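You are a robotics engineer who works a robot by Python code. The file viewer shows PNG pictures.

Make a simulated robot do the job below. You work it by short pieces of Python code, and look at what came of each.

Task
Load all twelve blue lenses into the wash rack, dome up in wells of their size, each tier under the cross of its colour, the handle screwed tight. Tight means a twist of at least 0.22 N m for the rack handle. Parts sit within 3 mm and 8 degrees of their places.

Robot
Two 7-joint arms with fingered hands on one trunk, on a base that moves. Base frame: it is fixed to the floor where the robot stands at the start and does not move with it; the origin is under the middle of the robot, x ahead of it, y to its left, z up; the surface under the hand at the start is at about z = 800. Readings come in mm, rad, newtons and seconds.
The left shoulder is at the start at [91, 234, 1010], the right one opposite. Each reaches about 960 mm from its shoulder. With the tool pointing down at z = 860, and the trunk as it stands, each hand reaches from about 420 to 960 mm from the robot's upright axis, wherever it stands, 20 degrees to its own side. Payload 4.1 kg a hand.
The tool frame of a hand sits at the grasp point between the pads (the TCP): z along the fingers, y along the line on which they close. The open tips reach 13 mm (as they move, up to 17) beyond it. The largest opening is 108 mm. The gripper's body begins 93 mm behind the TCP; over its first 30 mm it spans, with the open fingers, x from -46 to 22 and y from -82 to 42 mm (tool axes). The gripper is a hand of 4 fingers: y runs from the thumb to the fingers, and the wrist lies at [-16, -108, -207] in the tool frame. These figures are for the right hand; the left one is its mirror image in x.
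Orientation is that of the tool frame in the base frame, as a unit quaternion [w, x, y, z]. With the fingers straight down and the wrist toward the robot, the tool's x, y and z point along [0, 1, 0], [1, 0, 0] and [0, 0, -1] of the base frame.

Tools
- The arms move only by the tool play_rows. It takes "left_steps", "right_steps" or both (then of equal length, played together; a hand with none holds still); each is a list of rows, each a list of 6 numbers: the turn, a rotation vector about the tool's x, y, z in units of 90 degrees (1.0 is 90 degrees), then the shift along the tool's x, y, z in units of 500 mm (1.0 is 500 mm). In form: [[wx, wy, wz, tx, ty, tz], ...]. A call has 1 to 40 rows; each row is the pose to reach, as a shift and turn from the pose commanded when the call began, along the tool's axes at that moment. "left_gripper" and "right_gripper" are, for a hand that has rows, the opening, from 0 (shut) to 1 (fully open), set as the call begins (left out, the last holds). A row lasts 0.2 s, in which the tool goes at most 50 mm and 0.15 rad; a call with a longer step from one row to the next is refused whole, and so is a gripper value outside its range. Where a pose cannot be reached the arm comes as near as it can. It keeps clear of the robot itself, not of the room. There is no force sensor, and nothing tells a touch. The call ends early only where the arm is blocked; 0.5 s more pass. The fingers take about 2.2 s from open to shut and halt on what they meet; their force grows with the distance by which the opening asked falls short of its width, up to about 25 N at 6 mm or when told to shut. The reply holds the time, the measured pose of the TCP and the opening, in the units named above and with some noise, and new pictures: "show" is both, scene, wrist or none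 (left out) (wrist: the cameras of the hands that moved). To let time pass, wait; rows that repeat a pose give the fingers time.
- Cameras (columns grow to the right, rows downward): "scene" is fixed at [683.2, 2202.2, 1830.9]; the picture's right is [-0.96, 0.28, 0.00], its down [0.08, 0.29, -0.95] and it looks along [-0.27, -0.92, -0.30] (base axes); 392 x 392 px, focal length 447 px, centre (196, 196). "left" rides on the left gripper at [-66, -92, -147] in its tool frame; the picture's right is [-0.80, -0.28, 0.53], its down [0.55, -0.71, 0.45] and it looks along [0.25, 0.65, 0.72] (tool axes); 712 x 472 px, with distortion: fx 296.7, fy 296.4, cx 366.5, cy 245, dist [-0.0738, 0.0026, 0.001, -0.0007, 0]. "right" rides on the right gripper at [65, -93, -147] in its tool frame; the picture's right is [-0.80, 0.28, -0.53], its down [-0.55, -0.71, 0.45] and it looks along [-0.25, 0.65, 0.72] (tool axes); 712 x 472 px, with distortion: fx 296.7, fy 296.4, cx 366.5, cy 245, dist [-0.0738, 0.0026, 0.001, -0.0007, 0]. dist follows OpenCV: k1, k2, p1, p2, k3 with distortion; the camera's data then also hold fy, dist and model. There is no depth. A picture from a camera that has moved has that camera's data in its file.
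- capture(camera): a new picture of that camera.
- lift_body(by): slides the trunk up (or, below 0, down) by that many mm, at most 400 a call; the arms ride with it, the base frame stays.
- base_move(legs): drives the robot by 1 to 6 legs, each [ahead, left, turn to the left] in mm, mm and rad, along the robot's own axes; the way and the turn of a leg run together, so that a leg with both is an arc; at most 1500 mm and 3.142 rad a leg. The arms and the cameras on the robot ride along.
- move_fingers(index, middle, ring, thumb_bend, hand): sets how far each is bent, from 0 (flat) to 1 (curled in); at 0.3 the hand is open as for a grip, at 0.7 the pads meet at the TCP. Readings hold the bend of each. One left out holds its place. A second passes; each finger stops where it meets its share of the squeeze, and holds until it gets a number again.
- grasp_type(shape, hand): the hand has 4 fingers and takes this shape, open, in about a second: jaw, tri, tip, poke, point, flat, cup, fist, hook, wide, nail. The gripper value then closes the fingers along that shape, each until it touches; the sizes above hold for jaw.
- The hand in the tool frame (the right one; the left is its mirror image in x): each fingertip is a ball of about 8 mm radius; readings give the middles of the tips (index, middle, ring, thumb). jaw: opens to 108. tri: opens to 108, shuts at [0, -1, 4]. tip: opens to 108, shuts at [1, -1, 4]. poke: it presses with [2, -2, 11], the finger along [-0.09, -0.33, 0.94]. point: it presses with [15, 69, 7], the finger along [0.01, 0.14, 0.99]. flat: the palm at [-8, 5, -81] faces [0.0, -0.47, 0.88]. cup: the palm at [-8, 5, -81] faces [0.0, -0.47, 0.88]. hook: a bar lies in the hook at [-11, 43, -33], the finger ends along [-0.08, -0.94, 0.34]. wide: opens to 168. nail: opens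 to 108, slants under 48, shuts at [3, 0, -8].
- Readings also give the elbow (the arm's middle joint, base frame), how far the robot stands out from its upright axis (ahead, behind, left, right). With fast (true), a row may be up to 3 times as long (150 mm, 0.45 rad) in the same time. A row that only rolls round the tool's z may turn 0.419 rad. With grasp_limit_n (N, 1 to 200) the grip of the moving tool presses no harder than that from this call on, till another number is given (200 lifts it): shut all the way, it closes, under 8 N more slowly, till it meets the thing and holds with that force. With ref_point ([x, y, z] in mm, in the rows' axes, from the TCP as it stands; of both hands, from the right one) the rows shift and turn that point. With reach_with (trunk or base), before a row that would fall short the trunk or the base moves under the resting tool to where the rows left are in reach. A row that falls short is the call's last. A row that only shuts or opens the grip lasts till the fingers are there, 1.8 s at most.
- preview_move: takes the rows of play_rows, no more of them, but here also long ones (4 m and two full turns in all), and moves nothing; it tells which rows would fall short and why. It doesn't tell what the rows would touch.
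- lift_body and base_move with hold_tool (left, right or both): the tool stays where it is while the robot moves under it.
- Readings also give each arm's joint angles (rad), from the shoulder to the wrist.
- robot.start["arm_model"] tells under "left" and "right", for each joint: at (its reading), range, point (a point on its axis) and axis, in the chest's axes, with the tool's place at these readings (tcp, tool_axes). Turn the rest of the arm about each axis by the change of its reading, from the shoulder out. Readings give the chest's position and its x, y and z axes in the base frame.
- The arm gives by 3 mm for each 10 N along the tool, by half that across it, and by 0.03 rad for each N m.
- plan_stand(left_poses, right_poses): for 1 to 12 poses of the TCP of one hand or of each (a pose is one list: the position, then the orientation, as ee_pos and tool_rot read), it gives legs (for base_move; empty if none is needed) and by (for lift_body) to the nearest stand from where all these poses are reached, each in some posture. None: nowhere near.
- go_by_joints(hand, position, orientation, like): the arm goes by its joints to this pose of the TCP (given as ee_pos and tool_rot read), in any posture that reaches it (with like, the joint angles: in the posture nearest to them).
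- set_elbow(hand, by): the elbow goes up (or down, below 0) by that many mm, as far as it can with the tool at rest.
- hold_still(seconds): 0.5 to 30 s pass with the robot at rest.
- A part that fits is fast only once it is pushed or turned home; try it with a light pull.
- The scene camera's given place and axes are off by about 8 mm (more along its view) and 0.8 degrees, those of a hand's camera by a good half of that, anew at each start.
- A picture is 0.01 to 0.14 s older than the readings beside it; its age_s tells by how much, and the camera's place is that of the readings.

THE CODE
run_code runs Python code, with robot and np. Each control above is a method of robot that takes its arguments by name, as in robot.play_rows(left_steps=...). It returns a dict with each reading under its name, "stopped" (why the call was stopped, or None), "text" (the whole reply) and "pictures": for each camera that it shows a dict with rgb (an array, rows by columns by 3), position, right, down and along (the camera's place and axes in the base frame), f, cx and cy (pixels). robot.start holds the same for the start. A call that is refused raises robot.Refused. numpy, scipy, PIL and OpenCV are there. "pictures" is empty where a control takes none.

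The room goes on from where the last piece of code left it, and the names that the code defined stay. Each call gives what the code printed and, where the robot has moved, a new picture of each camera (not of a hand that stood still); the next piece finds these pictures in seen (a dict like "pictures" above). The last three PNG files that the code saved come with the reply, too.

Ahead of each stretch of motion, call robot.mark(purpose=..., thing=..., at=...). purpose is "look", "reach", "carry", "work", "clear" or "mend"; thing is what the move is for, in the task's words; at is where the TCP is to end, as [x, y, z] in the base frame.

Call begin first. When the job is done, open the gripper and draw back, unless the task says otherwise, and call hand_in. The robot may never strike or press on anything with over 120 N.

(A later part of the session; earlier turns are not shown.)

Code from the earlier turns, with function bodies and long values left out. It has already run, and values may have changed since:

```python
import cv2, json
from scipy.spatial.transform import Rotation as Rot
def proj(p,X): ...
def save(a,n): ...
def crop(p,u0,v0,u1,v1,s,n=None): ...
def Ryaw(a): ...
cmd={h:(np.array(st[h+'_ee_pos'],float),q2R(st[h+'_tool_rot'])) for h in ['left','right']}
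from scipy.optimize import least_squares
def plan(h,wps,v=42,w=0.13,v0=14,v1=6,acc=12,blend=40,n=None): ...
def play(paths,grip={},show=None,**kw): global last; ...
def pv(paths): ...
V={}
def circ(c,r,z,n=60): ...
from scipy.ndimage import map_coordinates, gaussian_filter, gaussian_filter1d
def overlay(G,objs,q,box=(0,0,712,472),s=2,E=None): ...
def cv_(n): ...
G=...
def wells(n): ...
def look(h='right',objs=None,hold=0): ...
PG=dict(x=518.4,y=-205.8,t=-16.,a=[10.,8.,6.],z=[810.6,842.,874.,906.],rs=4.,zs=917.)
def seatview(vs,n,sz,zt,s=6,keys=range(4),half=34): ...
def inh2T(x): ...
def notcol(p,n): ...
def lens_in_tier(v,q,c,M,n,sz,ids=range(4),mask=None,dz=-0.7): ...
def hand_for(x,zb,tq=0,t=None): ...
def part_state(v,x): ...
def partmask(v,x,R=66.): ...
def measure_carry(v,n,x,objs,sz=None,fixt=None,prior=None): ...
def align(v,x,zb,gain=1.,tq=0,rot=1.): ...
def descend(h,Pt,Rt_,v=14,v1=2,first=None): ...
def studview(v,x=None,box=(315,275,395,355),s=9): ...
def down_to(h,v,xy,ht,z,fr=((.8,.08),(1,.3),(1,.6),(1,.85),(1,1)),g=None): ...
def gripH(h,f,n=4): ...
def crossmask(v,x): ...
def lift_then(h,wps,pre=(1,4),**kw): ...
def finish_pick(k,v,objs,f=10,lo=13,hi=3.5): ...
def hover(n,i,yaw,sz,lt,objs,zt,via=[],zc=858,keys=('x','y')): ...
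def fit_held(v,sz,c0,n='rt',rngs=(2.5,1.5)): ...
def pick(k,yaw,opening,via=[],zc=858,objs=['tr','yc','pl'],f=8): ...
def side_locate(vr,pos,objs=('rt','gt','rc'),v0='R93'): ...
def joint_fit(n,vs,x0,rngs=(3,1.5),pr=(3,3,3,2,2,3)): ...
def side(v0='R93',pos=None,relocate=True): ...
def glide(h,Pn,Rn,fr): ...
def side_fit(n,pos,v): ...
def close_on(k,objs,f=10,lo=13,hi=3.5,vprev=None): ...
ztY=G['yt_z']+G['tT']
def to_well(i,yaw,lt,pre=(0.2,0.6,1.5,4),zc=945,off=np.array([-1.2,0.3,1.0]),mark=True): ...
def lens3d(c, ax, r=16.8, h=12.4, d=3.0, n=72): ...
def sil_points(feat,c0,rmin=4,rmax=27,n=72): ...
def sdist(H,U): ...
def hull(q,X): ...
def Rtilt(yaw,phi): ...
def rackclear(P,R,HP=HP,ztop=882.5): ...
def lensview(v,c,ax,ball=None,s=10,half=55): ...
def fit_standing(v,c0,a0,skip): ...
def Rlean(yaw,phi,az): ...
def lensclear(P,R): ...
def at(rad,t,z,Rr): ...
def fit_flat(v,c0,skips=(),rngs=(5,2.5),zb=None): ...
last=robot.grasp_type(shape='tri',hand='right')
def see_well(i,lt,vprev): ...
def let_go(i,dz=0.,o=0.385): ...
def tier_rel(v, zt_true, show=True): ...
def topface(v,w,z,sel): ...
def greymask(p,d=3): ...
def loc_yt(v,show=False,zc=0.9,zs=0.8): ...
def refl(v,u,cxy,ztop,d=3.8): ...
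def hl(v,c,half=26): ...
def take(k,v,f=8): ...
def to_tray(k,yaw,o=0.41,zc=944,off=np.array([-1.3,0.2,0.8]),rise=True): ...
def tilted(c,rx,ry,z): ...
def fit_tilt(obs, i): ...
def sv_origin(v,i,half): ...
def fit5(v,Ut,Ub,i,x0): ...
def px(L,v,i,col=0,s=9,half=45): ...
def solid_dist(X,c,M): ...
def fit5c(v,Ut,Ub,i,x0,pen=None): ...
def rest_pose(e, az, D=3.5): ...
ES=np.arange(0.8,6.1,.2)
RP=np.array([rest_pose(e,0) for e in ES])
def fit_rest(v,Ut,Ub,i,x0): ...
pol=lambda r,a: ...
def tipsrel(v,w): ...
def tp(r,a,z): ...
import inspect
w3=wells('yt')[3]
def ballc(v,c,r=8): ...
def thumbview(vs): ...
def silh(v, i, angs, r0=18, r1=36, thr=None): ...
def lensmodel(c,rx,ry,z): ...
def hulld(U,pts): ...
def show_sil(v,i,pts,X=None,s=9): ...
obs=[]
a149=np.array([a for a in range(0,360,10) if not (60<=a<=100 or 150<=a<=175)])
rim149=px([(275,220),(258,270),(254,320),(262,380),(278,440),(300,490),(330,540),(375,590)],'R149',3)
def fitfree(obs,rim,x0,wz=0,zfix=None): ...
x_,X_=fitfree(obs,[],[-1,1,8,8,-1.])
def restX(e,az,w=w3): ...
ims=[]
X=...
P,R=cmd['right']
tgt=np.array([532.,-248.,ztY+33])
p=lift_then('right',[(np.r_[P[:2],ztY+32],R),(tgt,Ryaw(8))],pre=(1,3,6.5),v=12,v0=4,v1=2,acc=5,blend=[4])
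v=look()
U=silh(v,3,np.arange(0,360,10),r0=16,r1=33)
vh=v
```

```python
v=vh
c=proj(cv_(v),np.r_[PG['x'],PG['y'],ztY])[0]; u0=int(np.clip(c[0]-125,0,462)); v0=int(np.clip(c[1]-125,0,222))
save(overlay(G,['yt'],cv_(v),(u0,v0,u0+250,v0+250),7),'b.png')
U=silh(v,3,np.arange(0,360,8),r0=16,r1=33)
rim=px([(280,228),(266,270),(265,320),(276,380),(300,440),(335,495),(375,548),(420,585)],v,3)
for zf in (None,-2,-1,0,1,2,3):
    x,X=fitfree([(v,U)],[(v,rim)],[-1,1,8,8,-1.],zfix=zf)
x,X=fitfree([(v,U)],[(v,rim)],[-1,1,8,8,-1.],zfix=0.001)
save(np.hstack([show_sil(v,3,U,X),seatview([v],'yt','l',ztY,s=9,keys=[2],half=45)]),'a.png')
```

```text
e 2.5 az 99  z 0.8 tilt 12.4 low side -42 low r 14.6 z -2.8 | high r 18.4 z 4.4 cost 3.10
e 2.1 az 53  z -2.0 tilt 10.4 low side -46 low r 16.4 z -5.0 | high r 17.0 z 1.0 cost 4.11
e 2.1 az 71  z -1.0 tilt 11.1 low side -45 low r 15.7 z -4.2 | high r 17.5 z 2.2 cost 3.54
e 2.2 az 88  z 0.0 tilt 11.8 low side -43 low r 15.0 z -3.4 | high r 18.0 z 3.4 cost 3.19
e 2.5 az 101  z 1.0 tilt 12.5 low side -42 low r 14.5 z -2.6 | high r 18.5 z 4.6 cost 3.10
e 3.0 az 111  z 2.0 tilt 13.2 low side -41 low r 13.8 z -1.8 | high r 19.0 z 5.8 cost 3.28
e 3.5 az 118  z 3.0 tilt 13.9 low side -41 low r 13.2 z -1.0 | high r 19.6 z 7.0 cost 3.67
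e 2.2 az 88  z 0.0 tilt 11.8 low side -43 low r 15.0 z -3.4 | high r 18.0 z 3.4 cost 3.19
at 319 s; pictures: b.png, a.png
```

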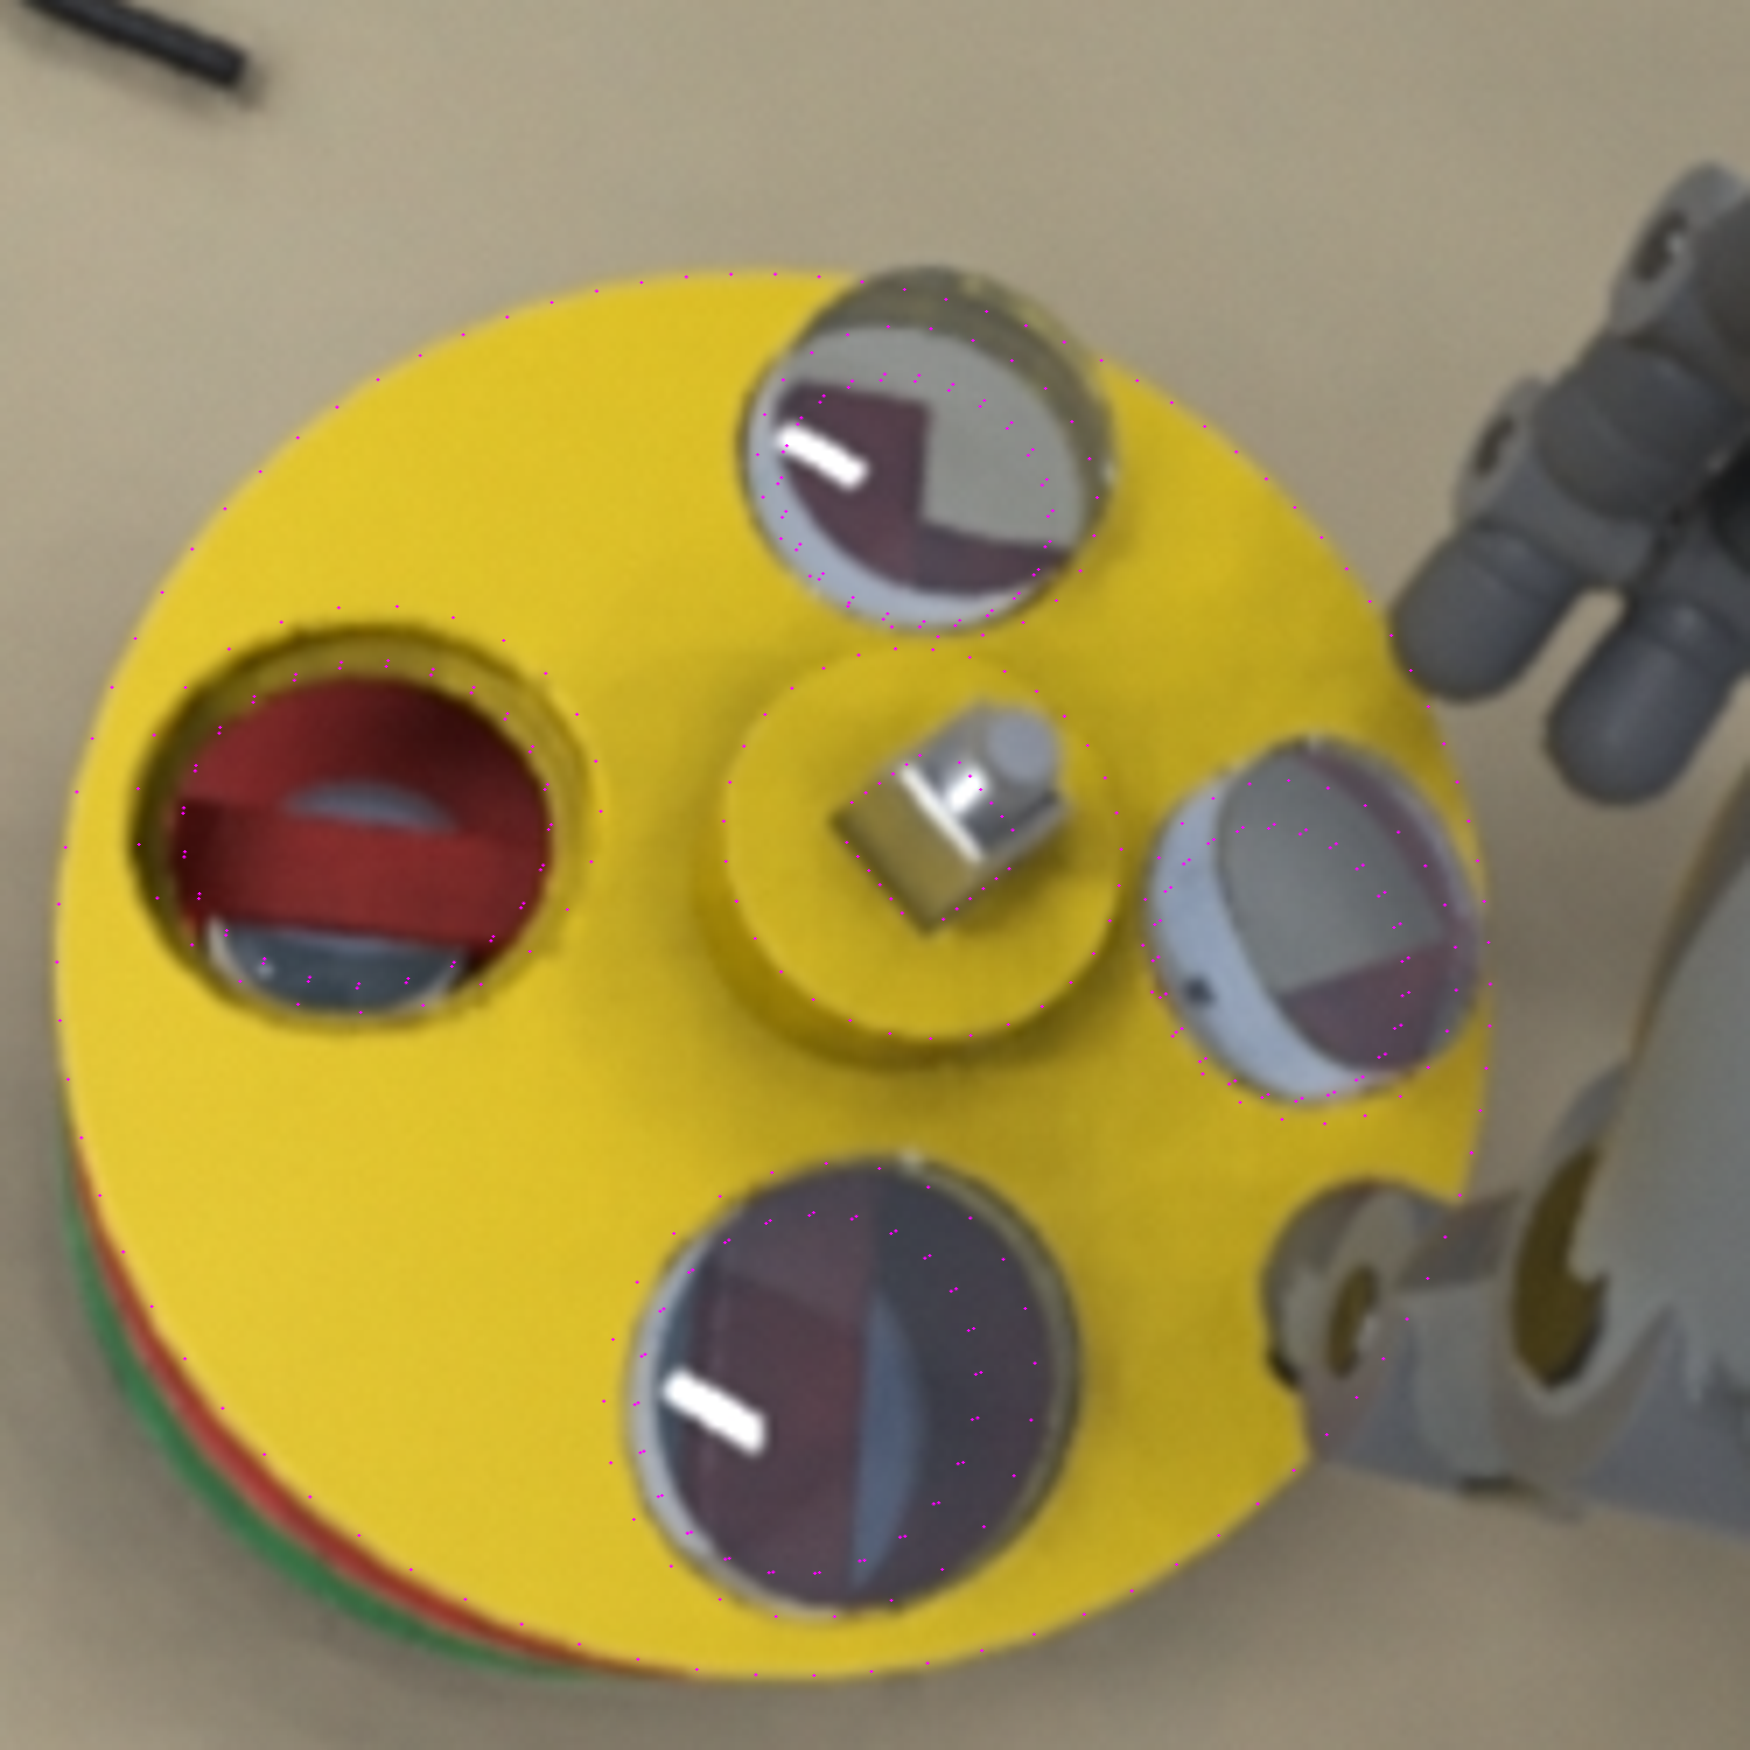

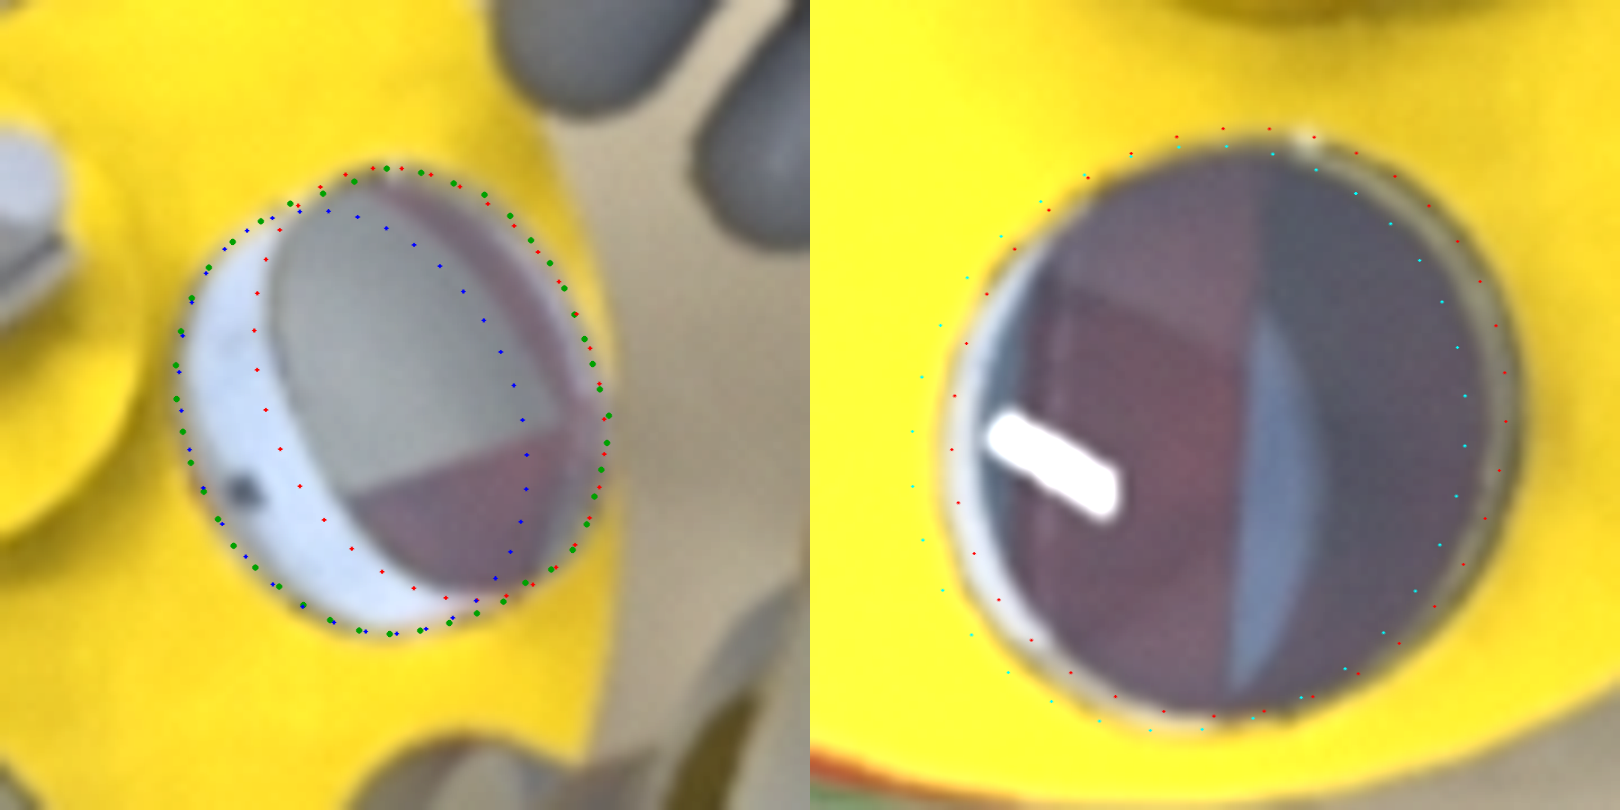

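```python
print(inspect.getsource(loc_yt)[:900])
print({k:round(float(G[k]),2) for k in G if k.startswith('yt')})
import io,contextlib
def loc_rot(v,ts):
    t0=G['yt_t']; res=[]
    for t in ts:
        G['yt_t']=t; b=io.StringIO()
        with contextlib.redirect_stdout(b): loc_yt(v)
        s=b.getvalue().strip(); res.append((int(s.split()[-1]),t,s))
    G['yt_t']=t0
    for r in res: print(r)
    return res
res=loc_rot(vh,[G['yt_t']+d*(1 if abs(G['yt_t'])>3 else np.pi/180) for d in (-1,0,1,1.5,2,2.5,3,4)])
```

```text
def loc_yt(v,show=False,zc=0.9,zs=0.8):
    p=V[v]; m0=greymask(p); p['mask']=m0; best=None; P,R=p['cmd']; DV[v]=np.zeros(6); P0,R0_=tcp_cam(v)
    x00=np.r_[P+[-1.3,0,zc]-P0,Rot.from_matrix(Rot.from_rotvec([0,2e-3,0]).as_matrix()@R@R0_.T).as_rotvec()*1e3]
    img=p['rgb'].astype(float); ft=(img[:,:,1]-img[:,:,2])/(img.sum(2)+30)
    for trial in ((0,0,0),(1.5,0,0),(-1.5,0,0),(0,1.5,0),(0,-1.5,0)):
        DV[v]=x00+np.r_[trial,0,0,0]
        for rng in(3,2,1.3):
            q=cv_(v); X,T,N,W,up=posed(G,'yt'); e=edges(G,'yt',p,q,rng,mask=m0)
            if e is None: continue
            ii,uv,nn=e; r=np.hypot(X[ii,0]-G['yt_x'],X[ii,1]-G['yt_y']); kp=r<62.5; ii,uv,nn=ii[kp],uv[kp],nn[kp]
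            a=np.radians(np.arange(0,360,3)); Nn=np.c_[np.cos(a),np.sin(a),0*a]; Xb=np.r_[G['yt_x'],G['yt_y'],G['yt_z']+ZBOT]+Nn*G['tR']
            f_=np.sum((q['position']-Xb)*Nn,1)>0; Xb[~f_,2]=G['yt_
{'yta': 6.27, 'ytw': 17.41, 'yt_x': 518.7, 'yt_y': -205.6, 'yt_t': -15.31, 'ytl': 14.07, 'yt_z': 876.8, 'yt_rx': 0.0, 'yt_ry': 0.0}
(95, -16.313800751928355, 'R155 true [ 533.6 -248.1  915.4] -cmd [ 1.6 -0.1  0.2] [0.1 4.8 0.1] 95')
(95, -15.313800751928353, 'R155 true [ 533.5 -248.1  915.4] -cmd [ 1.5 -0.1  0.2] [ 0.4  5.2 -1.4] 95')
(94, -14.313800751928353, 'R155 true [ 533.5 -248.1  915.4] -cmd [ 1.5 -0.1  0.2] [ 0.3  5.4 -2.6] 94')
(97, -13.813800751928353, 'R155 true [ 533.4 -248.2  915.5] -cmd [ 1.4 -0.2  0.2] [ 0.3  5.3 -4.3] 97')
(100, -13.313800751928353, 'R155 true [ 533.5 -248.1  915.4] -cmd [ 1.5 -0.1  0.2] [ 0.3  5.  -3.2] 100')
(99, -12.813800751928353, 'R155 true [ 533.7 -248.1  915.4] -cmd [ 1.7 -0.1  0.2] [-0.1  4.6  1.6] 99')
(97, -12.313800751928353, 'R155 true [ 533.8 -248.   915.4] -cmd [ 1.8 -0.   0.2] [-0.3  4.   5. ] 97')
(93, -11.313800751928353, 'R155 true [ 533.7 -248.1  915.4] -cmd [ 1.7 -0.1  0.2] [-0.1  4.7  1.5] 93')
at 319 s; pictures: none, as the robot has not moved
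```

```python
def holefit(v,i=1,show=False):
    q=cv_(v); w=wells('yt')[i]; img=V[v]['rgb'].astype(float); c=proj(q,np.r_[w,ztY-4])[0]; U=[]
    for a in range(0,360,6):
        d=np.array([np.cos(np.radians(a)),np.sin(np.radians(a))]); s=np.arange(16,42,.1); S=c+s[:,None]*d
        pr=np.stack([map_coordinates(img[:,:,k],[S[:,1],S[:,0]],order=1) for k in range(3)],-1)
        y=(pr[:,1]-pr[:,2])/(pr.sum(1)+10); y=gaussian_filter1d(y,3); hi=np.median(y[-60:]); lo=np.median(y[:30]); k=np.argmax(y>(hi+lo)/2)
        U.append(S[k])
    U=np.array(U)
    def mk(x): return [proj(q,circ(w+x[:2],x[2],z,90)) for z in (ztY-3.2,ztY-5.4)]
    def f(x): A,B=mk(x); return np.maximum(hulld(A,U),hulld(B,U))
    s=least_squares(f,[.1,.1,14.5],loss='cauchy',f_scale=.4,diff_step=1e-2); x=s.x; d=w+x[:2]-[PG['x'],PG['y']]
    print(v,'shift',x[:2].round(2),'r %.2f'%x[2],'pitch r %.2f'%np.hypot(*d),'tier angle %.2f'%(np.degrees(np.arctan2(d[1],d[0]))-135),'res',np.median(np.abs(s.fun)).round(2))
    if show:
        box=(int(c[0])-45,int(c[1])-45,int(c[0])+45,int(c[1])+45); im=np.clip(crop(V[v],*box,9)*1.6,0,255).astype(np.uint8)
        for UU,col in ((U,(0,255,0)),(mk(x)[0][::2],(0,255,255)),(proj(q,circ(w+x[:2],17.4,ztY,45)),(0,0,255))):
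            for u in (UU-box[:2]+.5)*9-.5: cv2.circle(im,tuple(np.round(u*16).astype(int)),24,col,-1,cv2.LINE_AA,4)
        return im
G['yt_t']=-15.3138; loc_yt(vh)
for v in ['R143','R145','R146','R149','R150','R151','R152','R153','R154']: holefit(v)
save(np.hstack([holefit('R149',show=True),holefit(vh,show=True)]),'a.png')
```

```text
R155 true [ 533.5 -248.1  915.4] -cmd [ 1.5 -0.1  0.2] [ 0.4  5.2 -1.4] 95
R143 shift [-0.64  0.19] r 14.71 pitch r 42.88 tier angle -14.70 res 0.23
R145 shift [-1.02 -0.03] r 14.86 pitch r 42.89 tier angle -14.11 res 0.3
R146 shift [-0.79  0.06] r 14.79 pitch r 42.84 tier angle -14.43 res 0.37
R149 shift [-1.46 -0.25] r 14.81 pitch r 42.93 tier angle -13.46 res 0.32
R150 shift [-1.44 -0.24] r 14.75 pitch r 42.92 tier angle -13.49 res 0.35
R151 shift [-1.33 -0.16] r 14.68 pitch r 42.94 tier angle -13.66 res 0.38
R152 shift [-1.13 -0.21] r 14.74 pitch r 42.79 tier angle -13.85 res 0.4
R153 shift [-1.57 -0.44] r 14.68 pitch r 42.82 tier angle -13.20 res 0.4
R154 shift [-1.96 -0.73] r 14.66 pitch r 42.78 tier angle -12.55 res 0.35
R149 shift [-1.46 -0.25] r 14.81 pitch r 42.93 tier angle -13.46 res 0.32
R155 shift [-2.13 -0.66] r 14.71 pitch r 42.94 tier angle -12.41 res 0.29
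at 319 s; pictures: a.png
```

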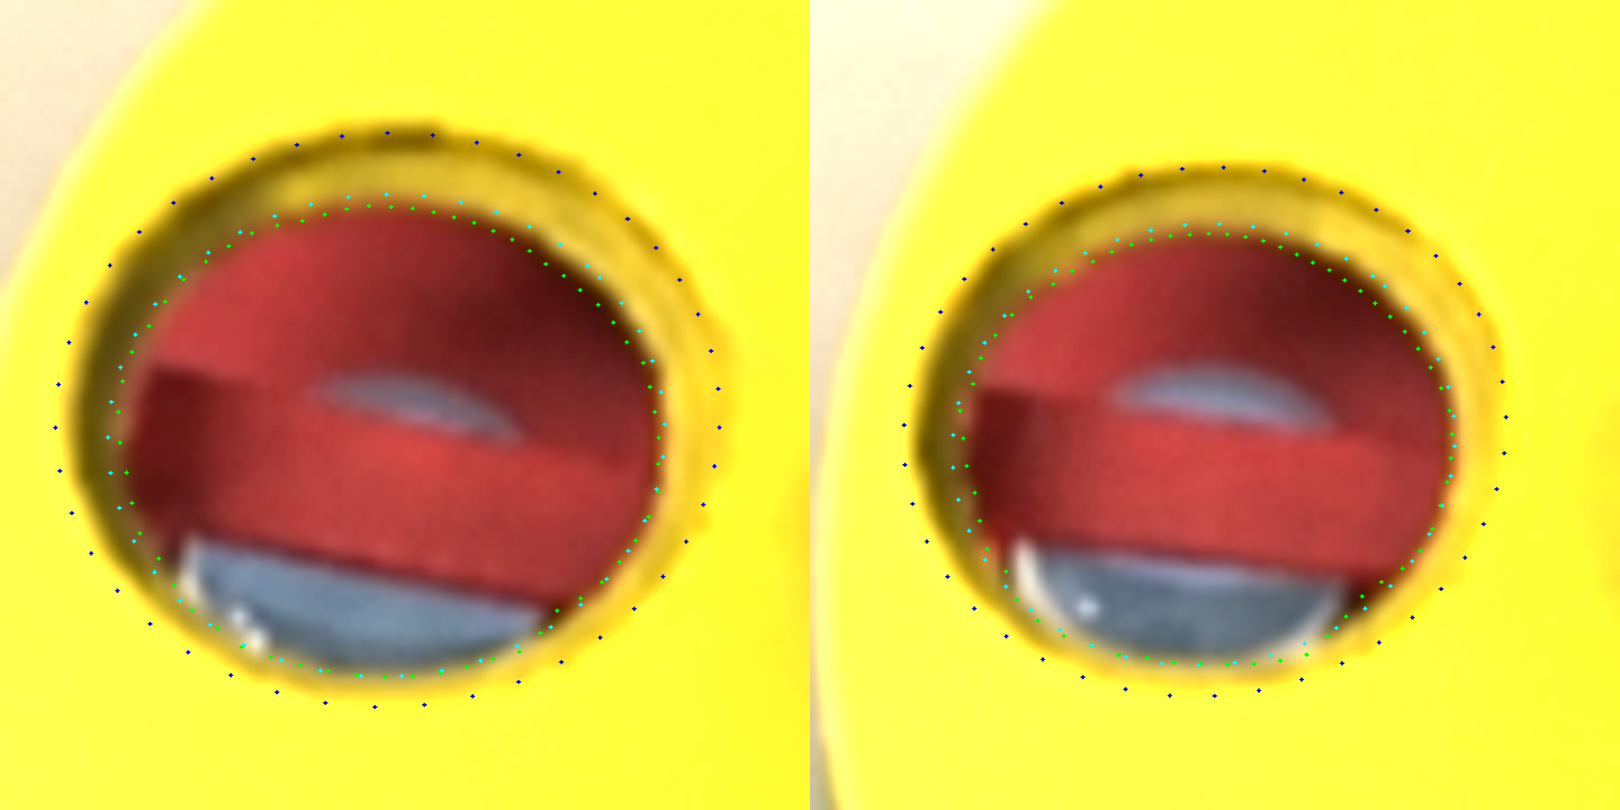

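```python
G['yt_t']=-13.0; loc_yt(vh); w3=wells('yt')[3]; v=vh
U=silh(v,3,np.arange(0,360,8),r0=16,r1=33)
for zf in (None,-2,-1,0.001,1,2):
    x,X=fitfree([(v,U)],[(v,rim)],[-1,1,8,8,-1.],zfix=zf)
x,X=fitfree([(v,U)],[(v,rim)],[-1,1,8,8,-1.],zfix=0.001)
im3=show_sil(v,3,U,X)
# well 0
w3_=w3; w3=wells('yt')[0]
def silh2(v,i,angs,r0=17,r1=33):
    q=cv_(v); c=proj(q,np.r_[wells('yt')[i],ztY+5])[0]; img=V[v]['rgb'].astype(float); out=[]
    for a in angs:
        d=np.array([np.cos(np.radians(a)),np.sin(np.radians(a))]); s=np.arange(r0,r1,.1); S=c+s[:,None]*d
        pr=np.stack([map_coordinates(img[:,:,k],[S[:,1],S[:,0]],order=1) for k in range(3)],-1)
        g=gaussian_filter1d(pr[:,0],5,order=1); g[s<22]=0; out.append(S[g.argmax()])
    return np.array(out)
U0=np.r_[silh(v,0,np.arange(-20,235,8),r0=17,r1=33),silh2(v,0,np.arange(245,325,8))]
for zf in (None,-3,-2,-1,0.001,1):
    x0_,X0=fitfree([(v,U0)],[],[1,1,-3,3,-1.],zfix=zf)
x0_,X0=fitfree([(v,U0)],[],[1,1,-3,3,-1.],zfix=-1)
im0=show_sil(v,0,U0,X0)
w3=wells('yt')[2]; U2=silh(v,2,np.arange(0,360,8),r0=22,r1=40)
for zf in (None,-3.2):
    x2_,X2=fitfree([(v,U2)],[],[.1,.1,1,1,-3.],zfix=zf)
im2=show_sil(v,2,U2,X2)
w3=w3_
save(np.vstack([np.hstack([im3,im0]),np.hstack([im2,seatview([v],'yt','l',ztY,s=9,keys=[0],half=45)])]),'a.png')
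```

```text
R155 true [ 533.6 -248.1  915.5] -cmd [ 1.6 -0.1  0.2] [-0.1  4.6 -0.2] 101
e 2.5 az 139  z 1.0 tilt 12.5 low side -42 low r 13.9 z -2.6 | high r 18.9 z 4.6 cost 3.15
e 0.8 az 98  z -2.0 tilt 10.3 low side -47 low r 15.9 z -5.0 | high r 17.2 z 1.0 cost 4.31
e 1.3 az 123  z -1.0 tilt 11.1 low side -45 low r 15.2 z -4.2 | high r 17.8 z 2.2 cost 3.69
e 1.9 az 134  z 0.0 tilt 11.8 low side -43 low r 14.6 z -3.4 | high r 18.4 z 3.4 cost 3.29
e 2.5 az 139  z 1.0 tilt 12.5 low side -42 low r 13.9 z -2.6 | high r 18.9 z 4.6 cost 3.15
e 3.1 az 143  z 2.0 tilt 13.2 low side -41 low r 13.2 z -1.8 | high r 19.5 z 5.8 cost 3.28
e 1.9 az 134  z 0.0 tilt 11.8 low side -43 low r 14.6 z -3.4 | high r 18.4 z 3.4 cost 3.29
e 0.6 az 155  z 1.4 tilt 5.4 low side -139 low r 17.0 z -0.2 | high r 16.5 z 2.9 cost 6.12
e 2.0 az 17  z -3.0 tilt 6.6 low side -145 low r 14.8 z -4.9 | high r 18.6 z -1.1 cost 7.69
e 1.4 az 21  z -2.0 tilt 6.2 low side -146 low r 15.3 z -3.8 | high r 18.1 z -0.2 cost 7.12
e 0.9 az 27  z -1.0 tilt 5.9 low side -148 low r 15.8 z -2.7 | high r 17.6 z 0.7 cost 6.66
e 0.4 az 55  z 0.0 tilt 5.8 low side -146 low r 16.3 z -1.7 | high r 17.1 z 1.7 cost 6.31
e 0.4 az 140  z 1.0 tilt 5.4 low side -143 low r 16.9 z -0.6 | high r 16.6 z 2.6 cost 6.13
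e 0.9 az 27  z -1.0 tilt 5.9 low side -148 low r 15.8 z -2.7 | high r 17.6 z 0.7 cost 6.66
e 0.1 az -43  z -4.0 tilt 2.5 low side -42 low r 16.9 z -4.8 | high r 16.7 z -3.3 cost 3.48
e 0.1 az 137  z -3.2 tilt 3.4 low side -41 low r 16.7 z -4.2 | high r 16.9 z -2.2 cost 3.71
at 319 s; pictures: a.png
```

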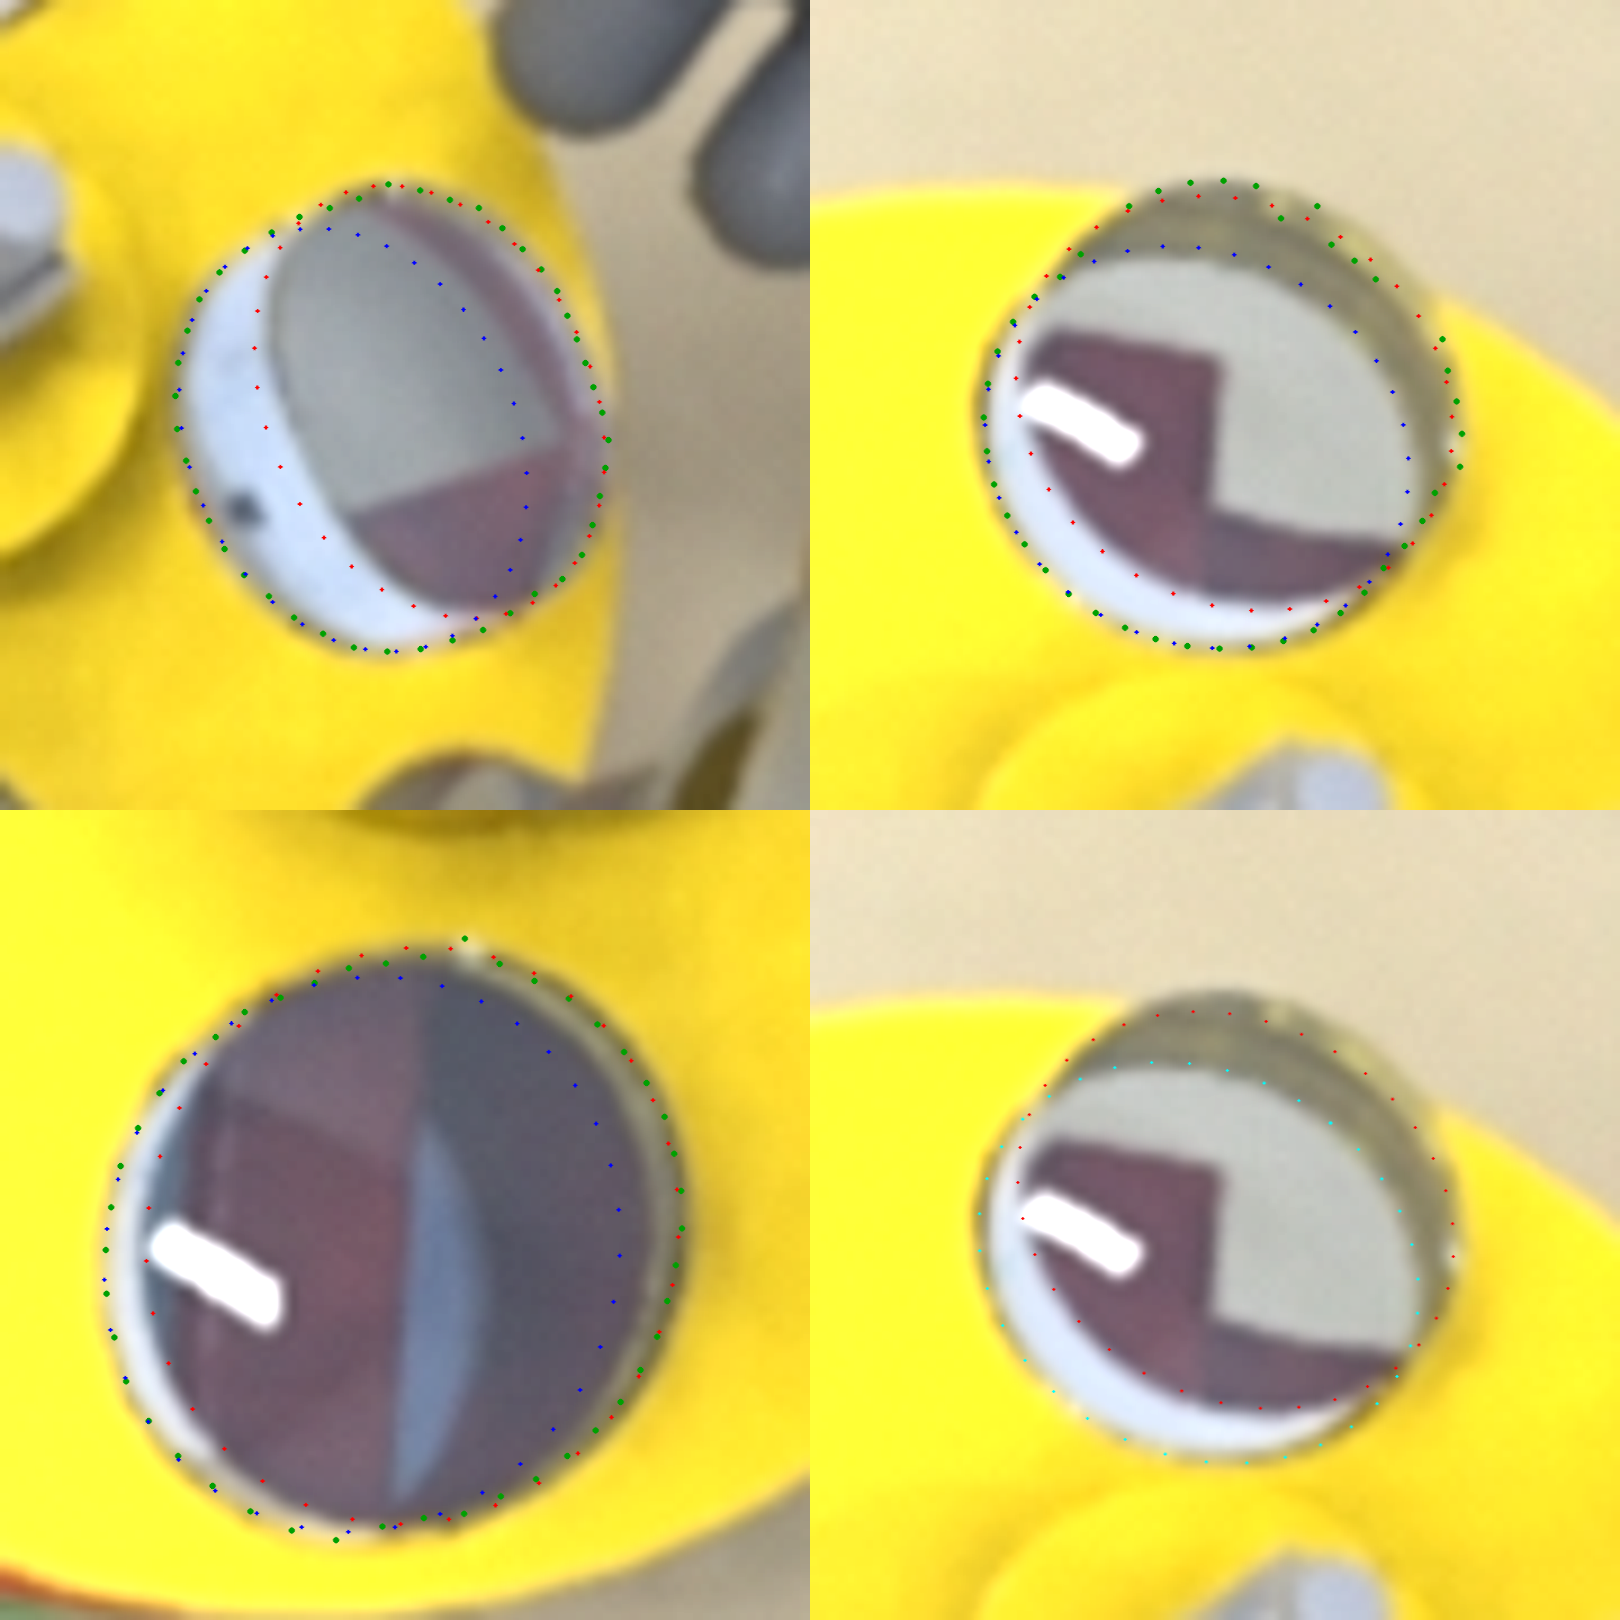

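```python
p=V[vh]; P,R=cmd['right']; offv=p['Pt']-P
IDX=np.array([9.9,30.5,0.])
def ip(r,a,z,w=None,R_=None,off=None,tip=IDX):
    R_=R if R_ is None else R_; w=w3 if w is None else w; off=offv if off is None else off
    return (np.r_[w+pol(r,a),ztY+z]-R_@tip-off,R_)
offv=np.array([0.6,0.,0.5])
tg=ip(13.8,135,32.3); print(tg[0],P)
robot.mark(purpose='mend',thing='blue lens',at=list(np.round(tg[0]-[0,0,6],1)))
pth=plan('right',[tg],v=12,v0=4,v1=2,acc=5); play({'right':pth},grasp_limit_n=12)
v=look(); loc_yt(v); tipsrel(v,w3); print(last['right_fingertips'],V[v]['Pt'][2]-ztY)
save(thumbview([vh,v]),'a.png'); vi=v
```

```text
[ 501.98361514 -245.84515755  914.0374067 ] [ 532.        -248.         915.2374067]
right t 320.7 pos [ 500.5 -245.4  915.8] yaw 8.1 err [-1.5  0.4  1.8] rot(mrad) [-0.  3.  2.] grip 44.8 tri q [ 2.02  1.58 -1.76  2.2  -1.66  1.03 -2.18]
{"right joints allow a turn about the tool's z of": [5.585, -0.349]}
R156 true [ 501.5 -245.3  915.6] -cmd [-0.5  0.5  1.5] [-0.   5.4 -0.3] 91
tips r [14.9 12.8 69.7] az [ 136. -131. -171.] z [29.6 29.  30.3] to post [28.2 47.7 65.7]
[[9.9, 30.5, 3.6], [-10.2, 30.1, 4.1], [-27.2, -7.5, -59.8], [-2.6, -29.9, 3.2]] 33.31327698168923
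at 321 s; pictures: scene, right, a.png
```

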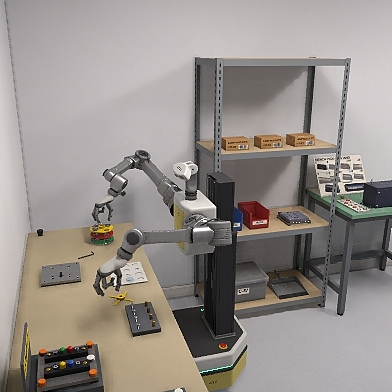

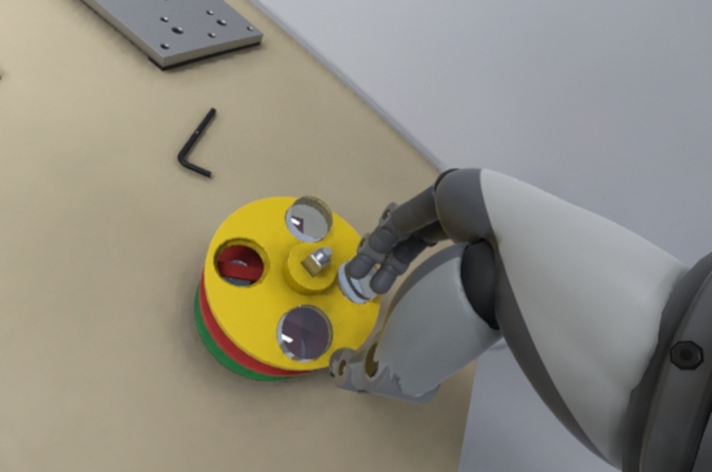

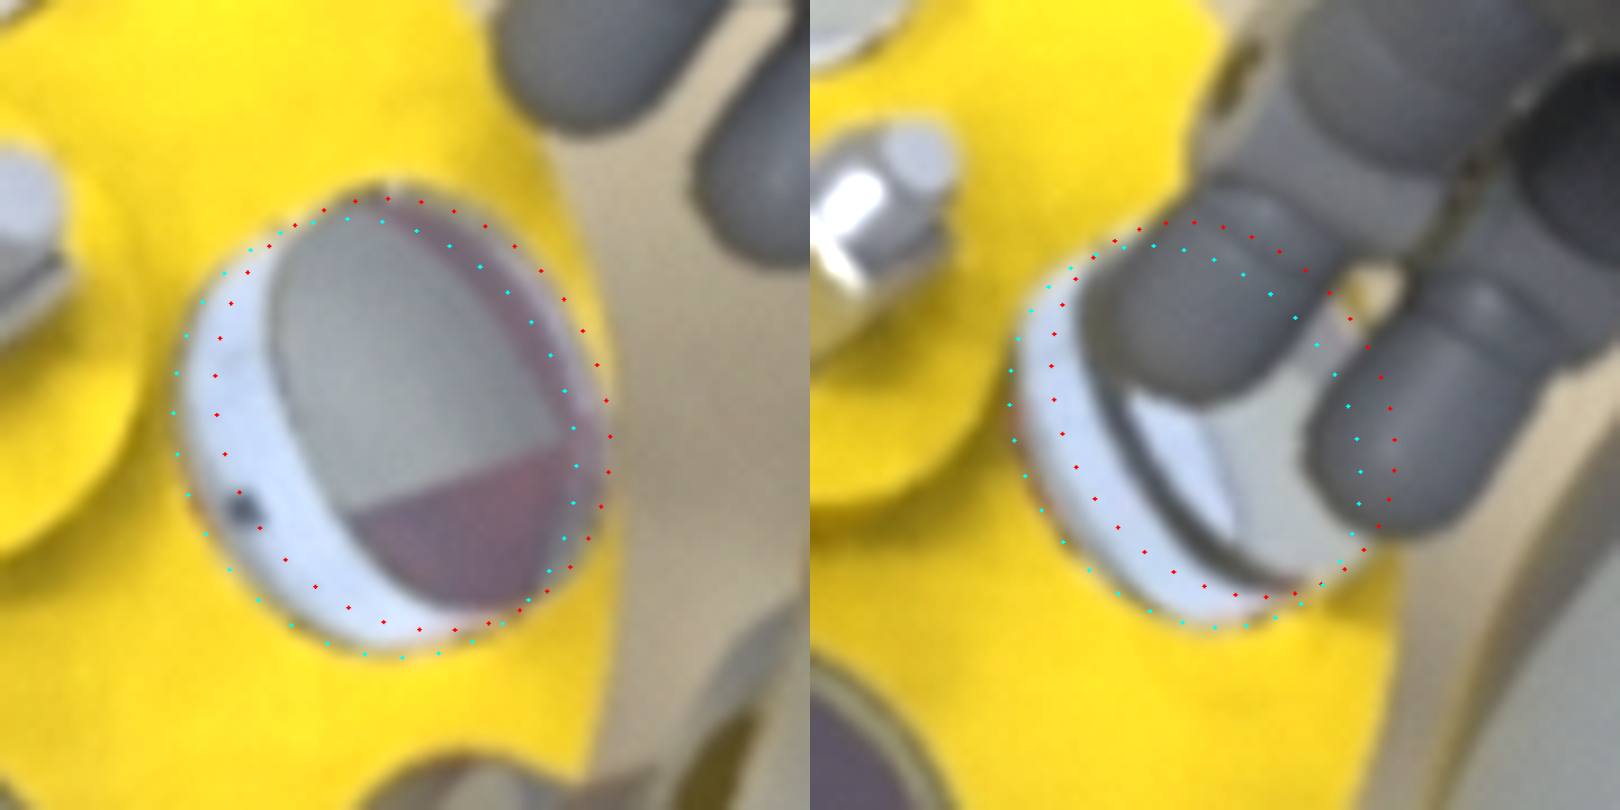

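```python
offv=V[vi]['Pt']-cmd['right'][0]
play({'right':[ip(13.8,136,31.8),ip(13.3,136,30.3),ip(13.2,136,29.2),ip(13.0,136,28.3)]})
v=look(); loc_yt(v); tipsrel(v,w3); print(last['right_fingertips'],V[v]['Pt'][2]-ztY); holefit(v)
save(thumbview([vi,v]),'a.png'); vj=v
```

```text
right t 321.8 pos [ 501.4 -247.7  911.4] yaw 8.1 err [-2.1 -0.6  2.4] rot(mrad) [-0.  3.  2.] grip 44.7 tri q [ 2.01  1.58 -1.76  2.2  -1.67  1.02 -2.18]
{"right joints allow a turn about the tool's z of": [5.585, -0.349]}
R157 true [ 502.8 -246.5  911. ] -cmd [-0.6  0.6  2. ] [-1.2  4.2 -0.2] 84
tips r [13.  13.  68.6] az [ 138. -123. -170.] z [24.1 24.6 25.7] to post [30.1 49.3 65.6]
[[9.6, 30.3, 4.5], [-10.2, 30.1, 4.1], [-27.2, -7.5, -59.8], [-2.6, -29.9, 3.2]] 28.779389271412924
R157 shift [-0.72  0.12] r 14.50 pitch r 42.89 tier angle -12.26 res 0.38
at 322 s; pictures: scene, right, a.png
```

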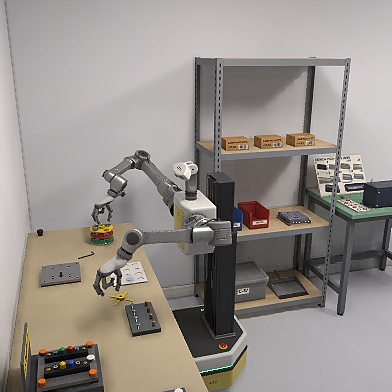

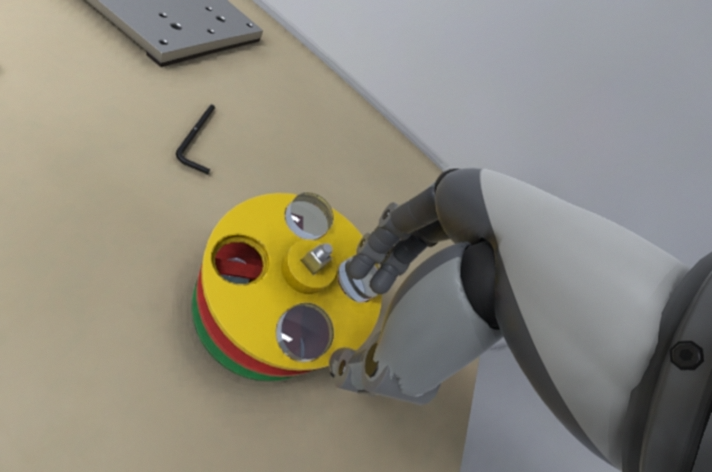

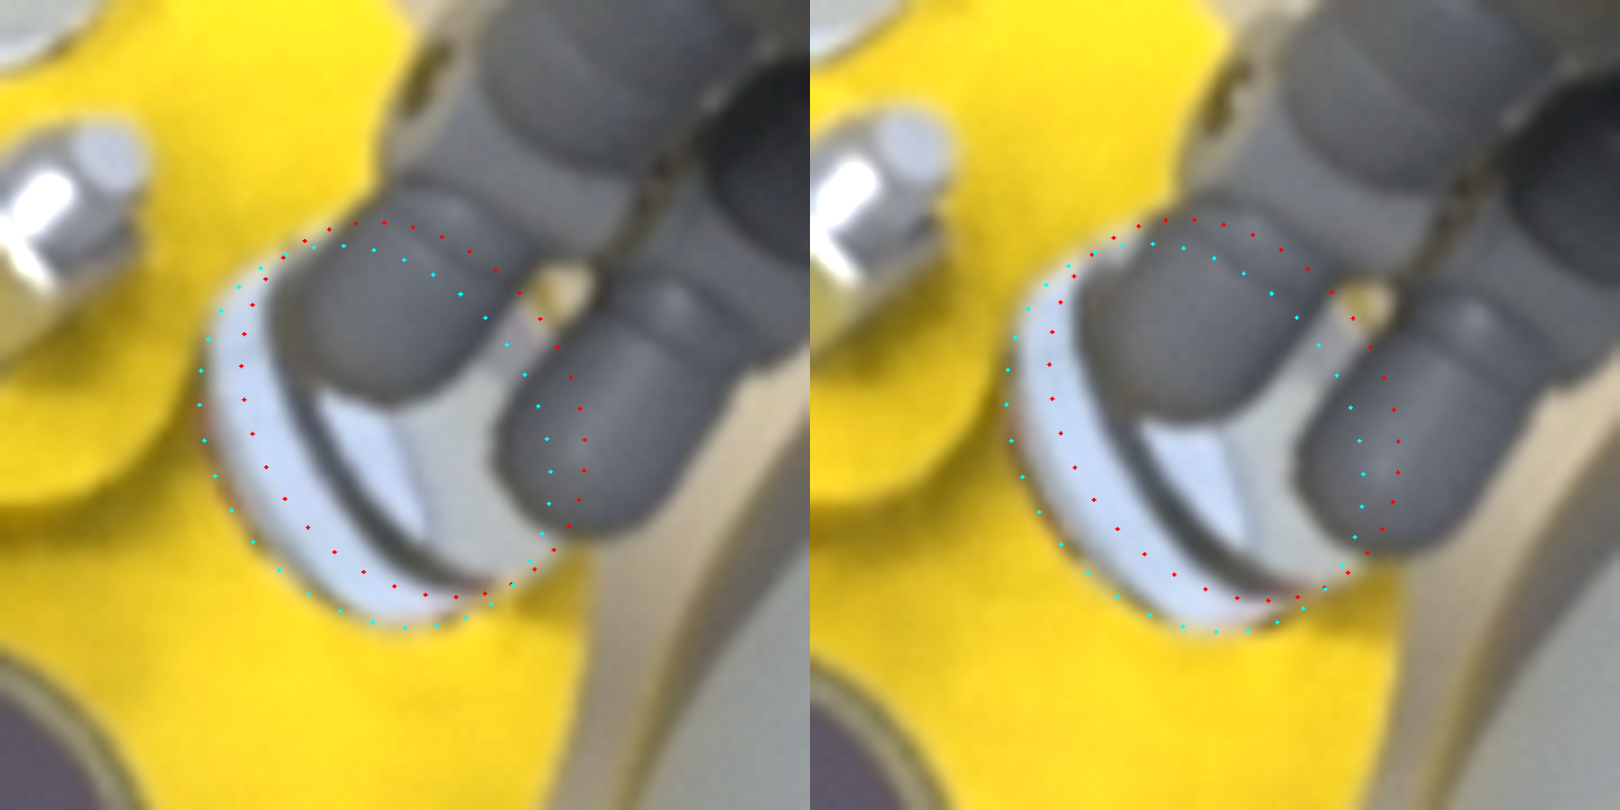

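```python
play({'right':[ip(12.7,136,27.5),ip(12.2,136,26.7)]})
v=look(); loc_yt(v); tipsrel(v,w3); print(last['right_fingertips'],V[v]['Pt'][2]-ztY); holefit(v)
save(thumbview([vj,v]),'a.png'); vk=v
```

```text
right t 322.5 pos [ 502.1 -248.4  910.4] yaw 8.2 err [-1.9 -0.7  3. ] rot(mrad) [-2.  1.  3.] grip 44.2 tri q [ 2.    1.58 -1.76  2.2  -1.68  1.01 -2.18]
{"right joints allow a turn about the tool's z of": [5.585, -0.349]}
R158 true [ 503.3 -247.3  908.5] -cmd [-0.7  0.3  1.1] [-7.9  2.1  3.3] 55
tips r [12.2 13.4 68.3] az [ 139. -120. -169.] z [21.6 22.2 23.2] to post [30.9 50.2 66. ]
[[9.6, 30.3, 4.5], [-10.2, 30.1, 4.1], [-27.2, -7.5, -59.8], [-2.6, -29.9, 3.2]] 26.305982334656733
R158 shift [-0.17  0.59] r 14.56 pitch r 42.99 tier angle -13.23 res 0.46
at 323 s; pictures: scene, a.png
```

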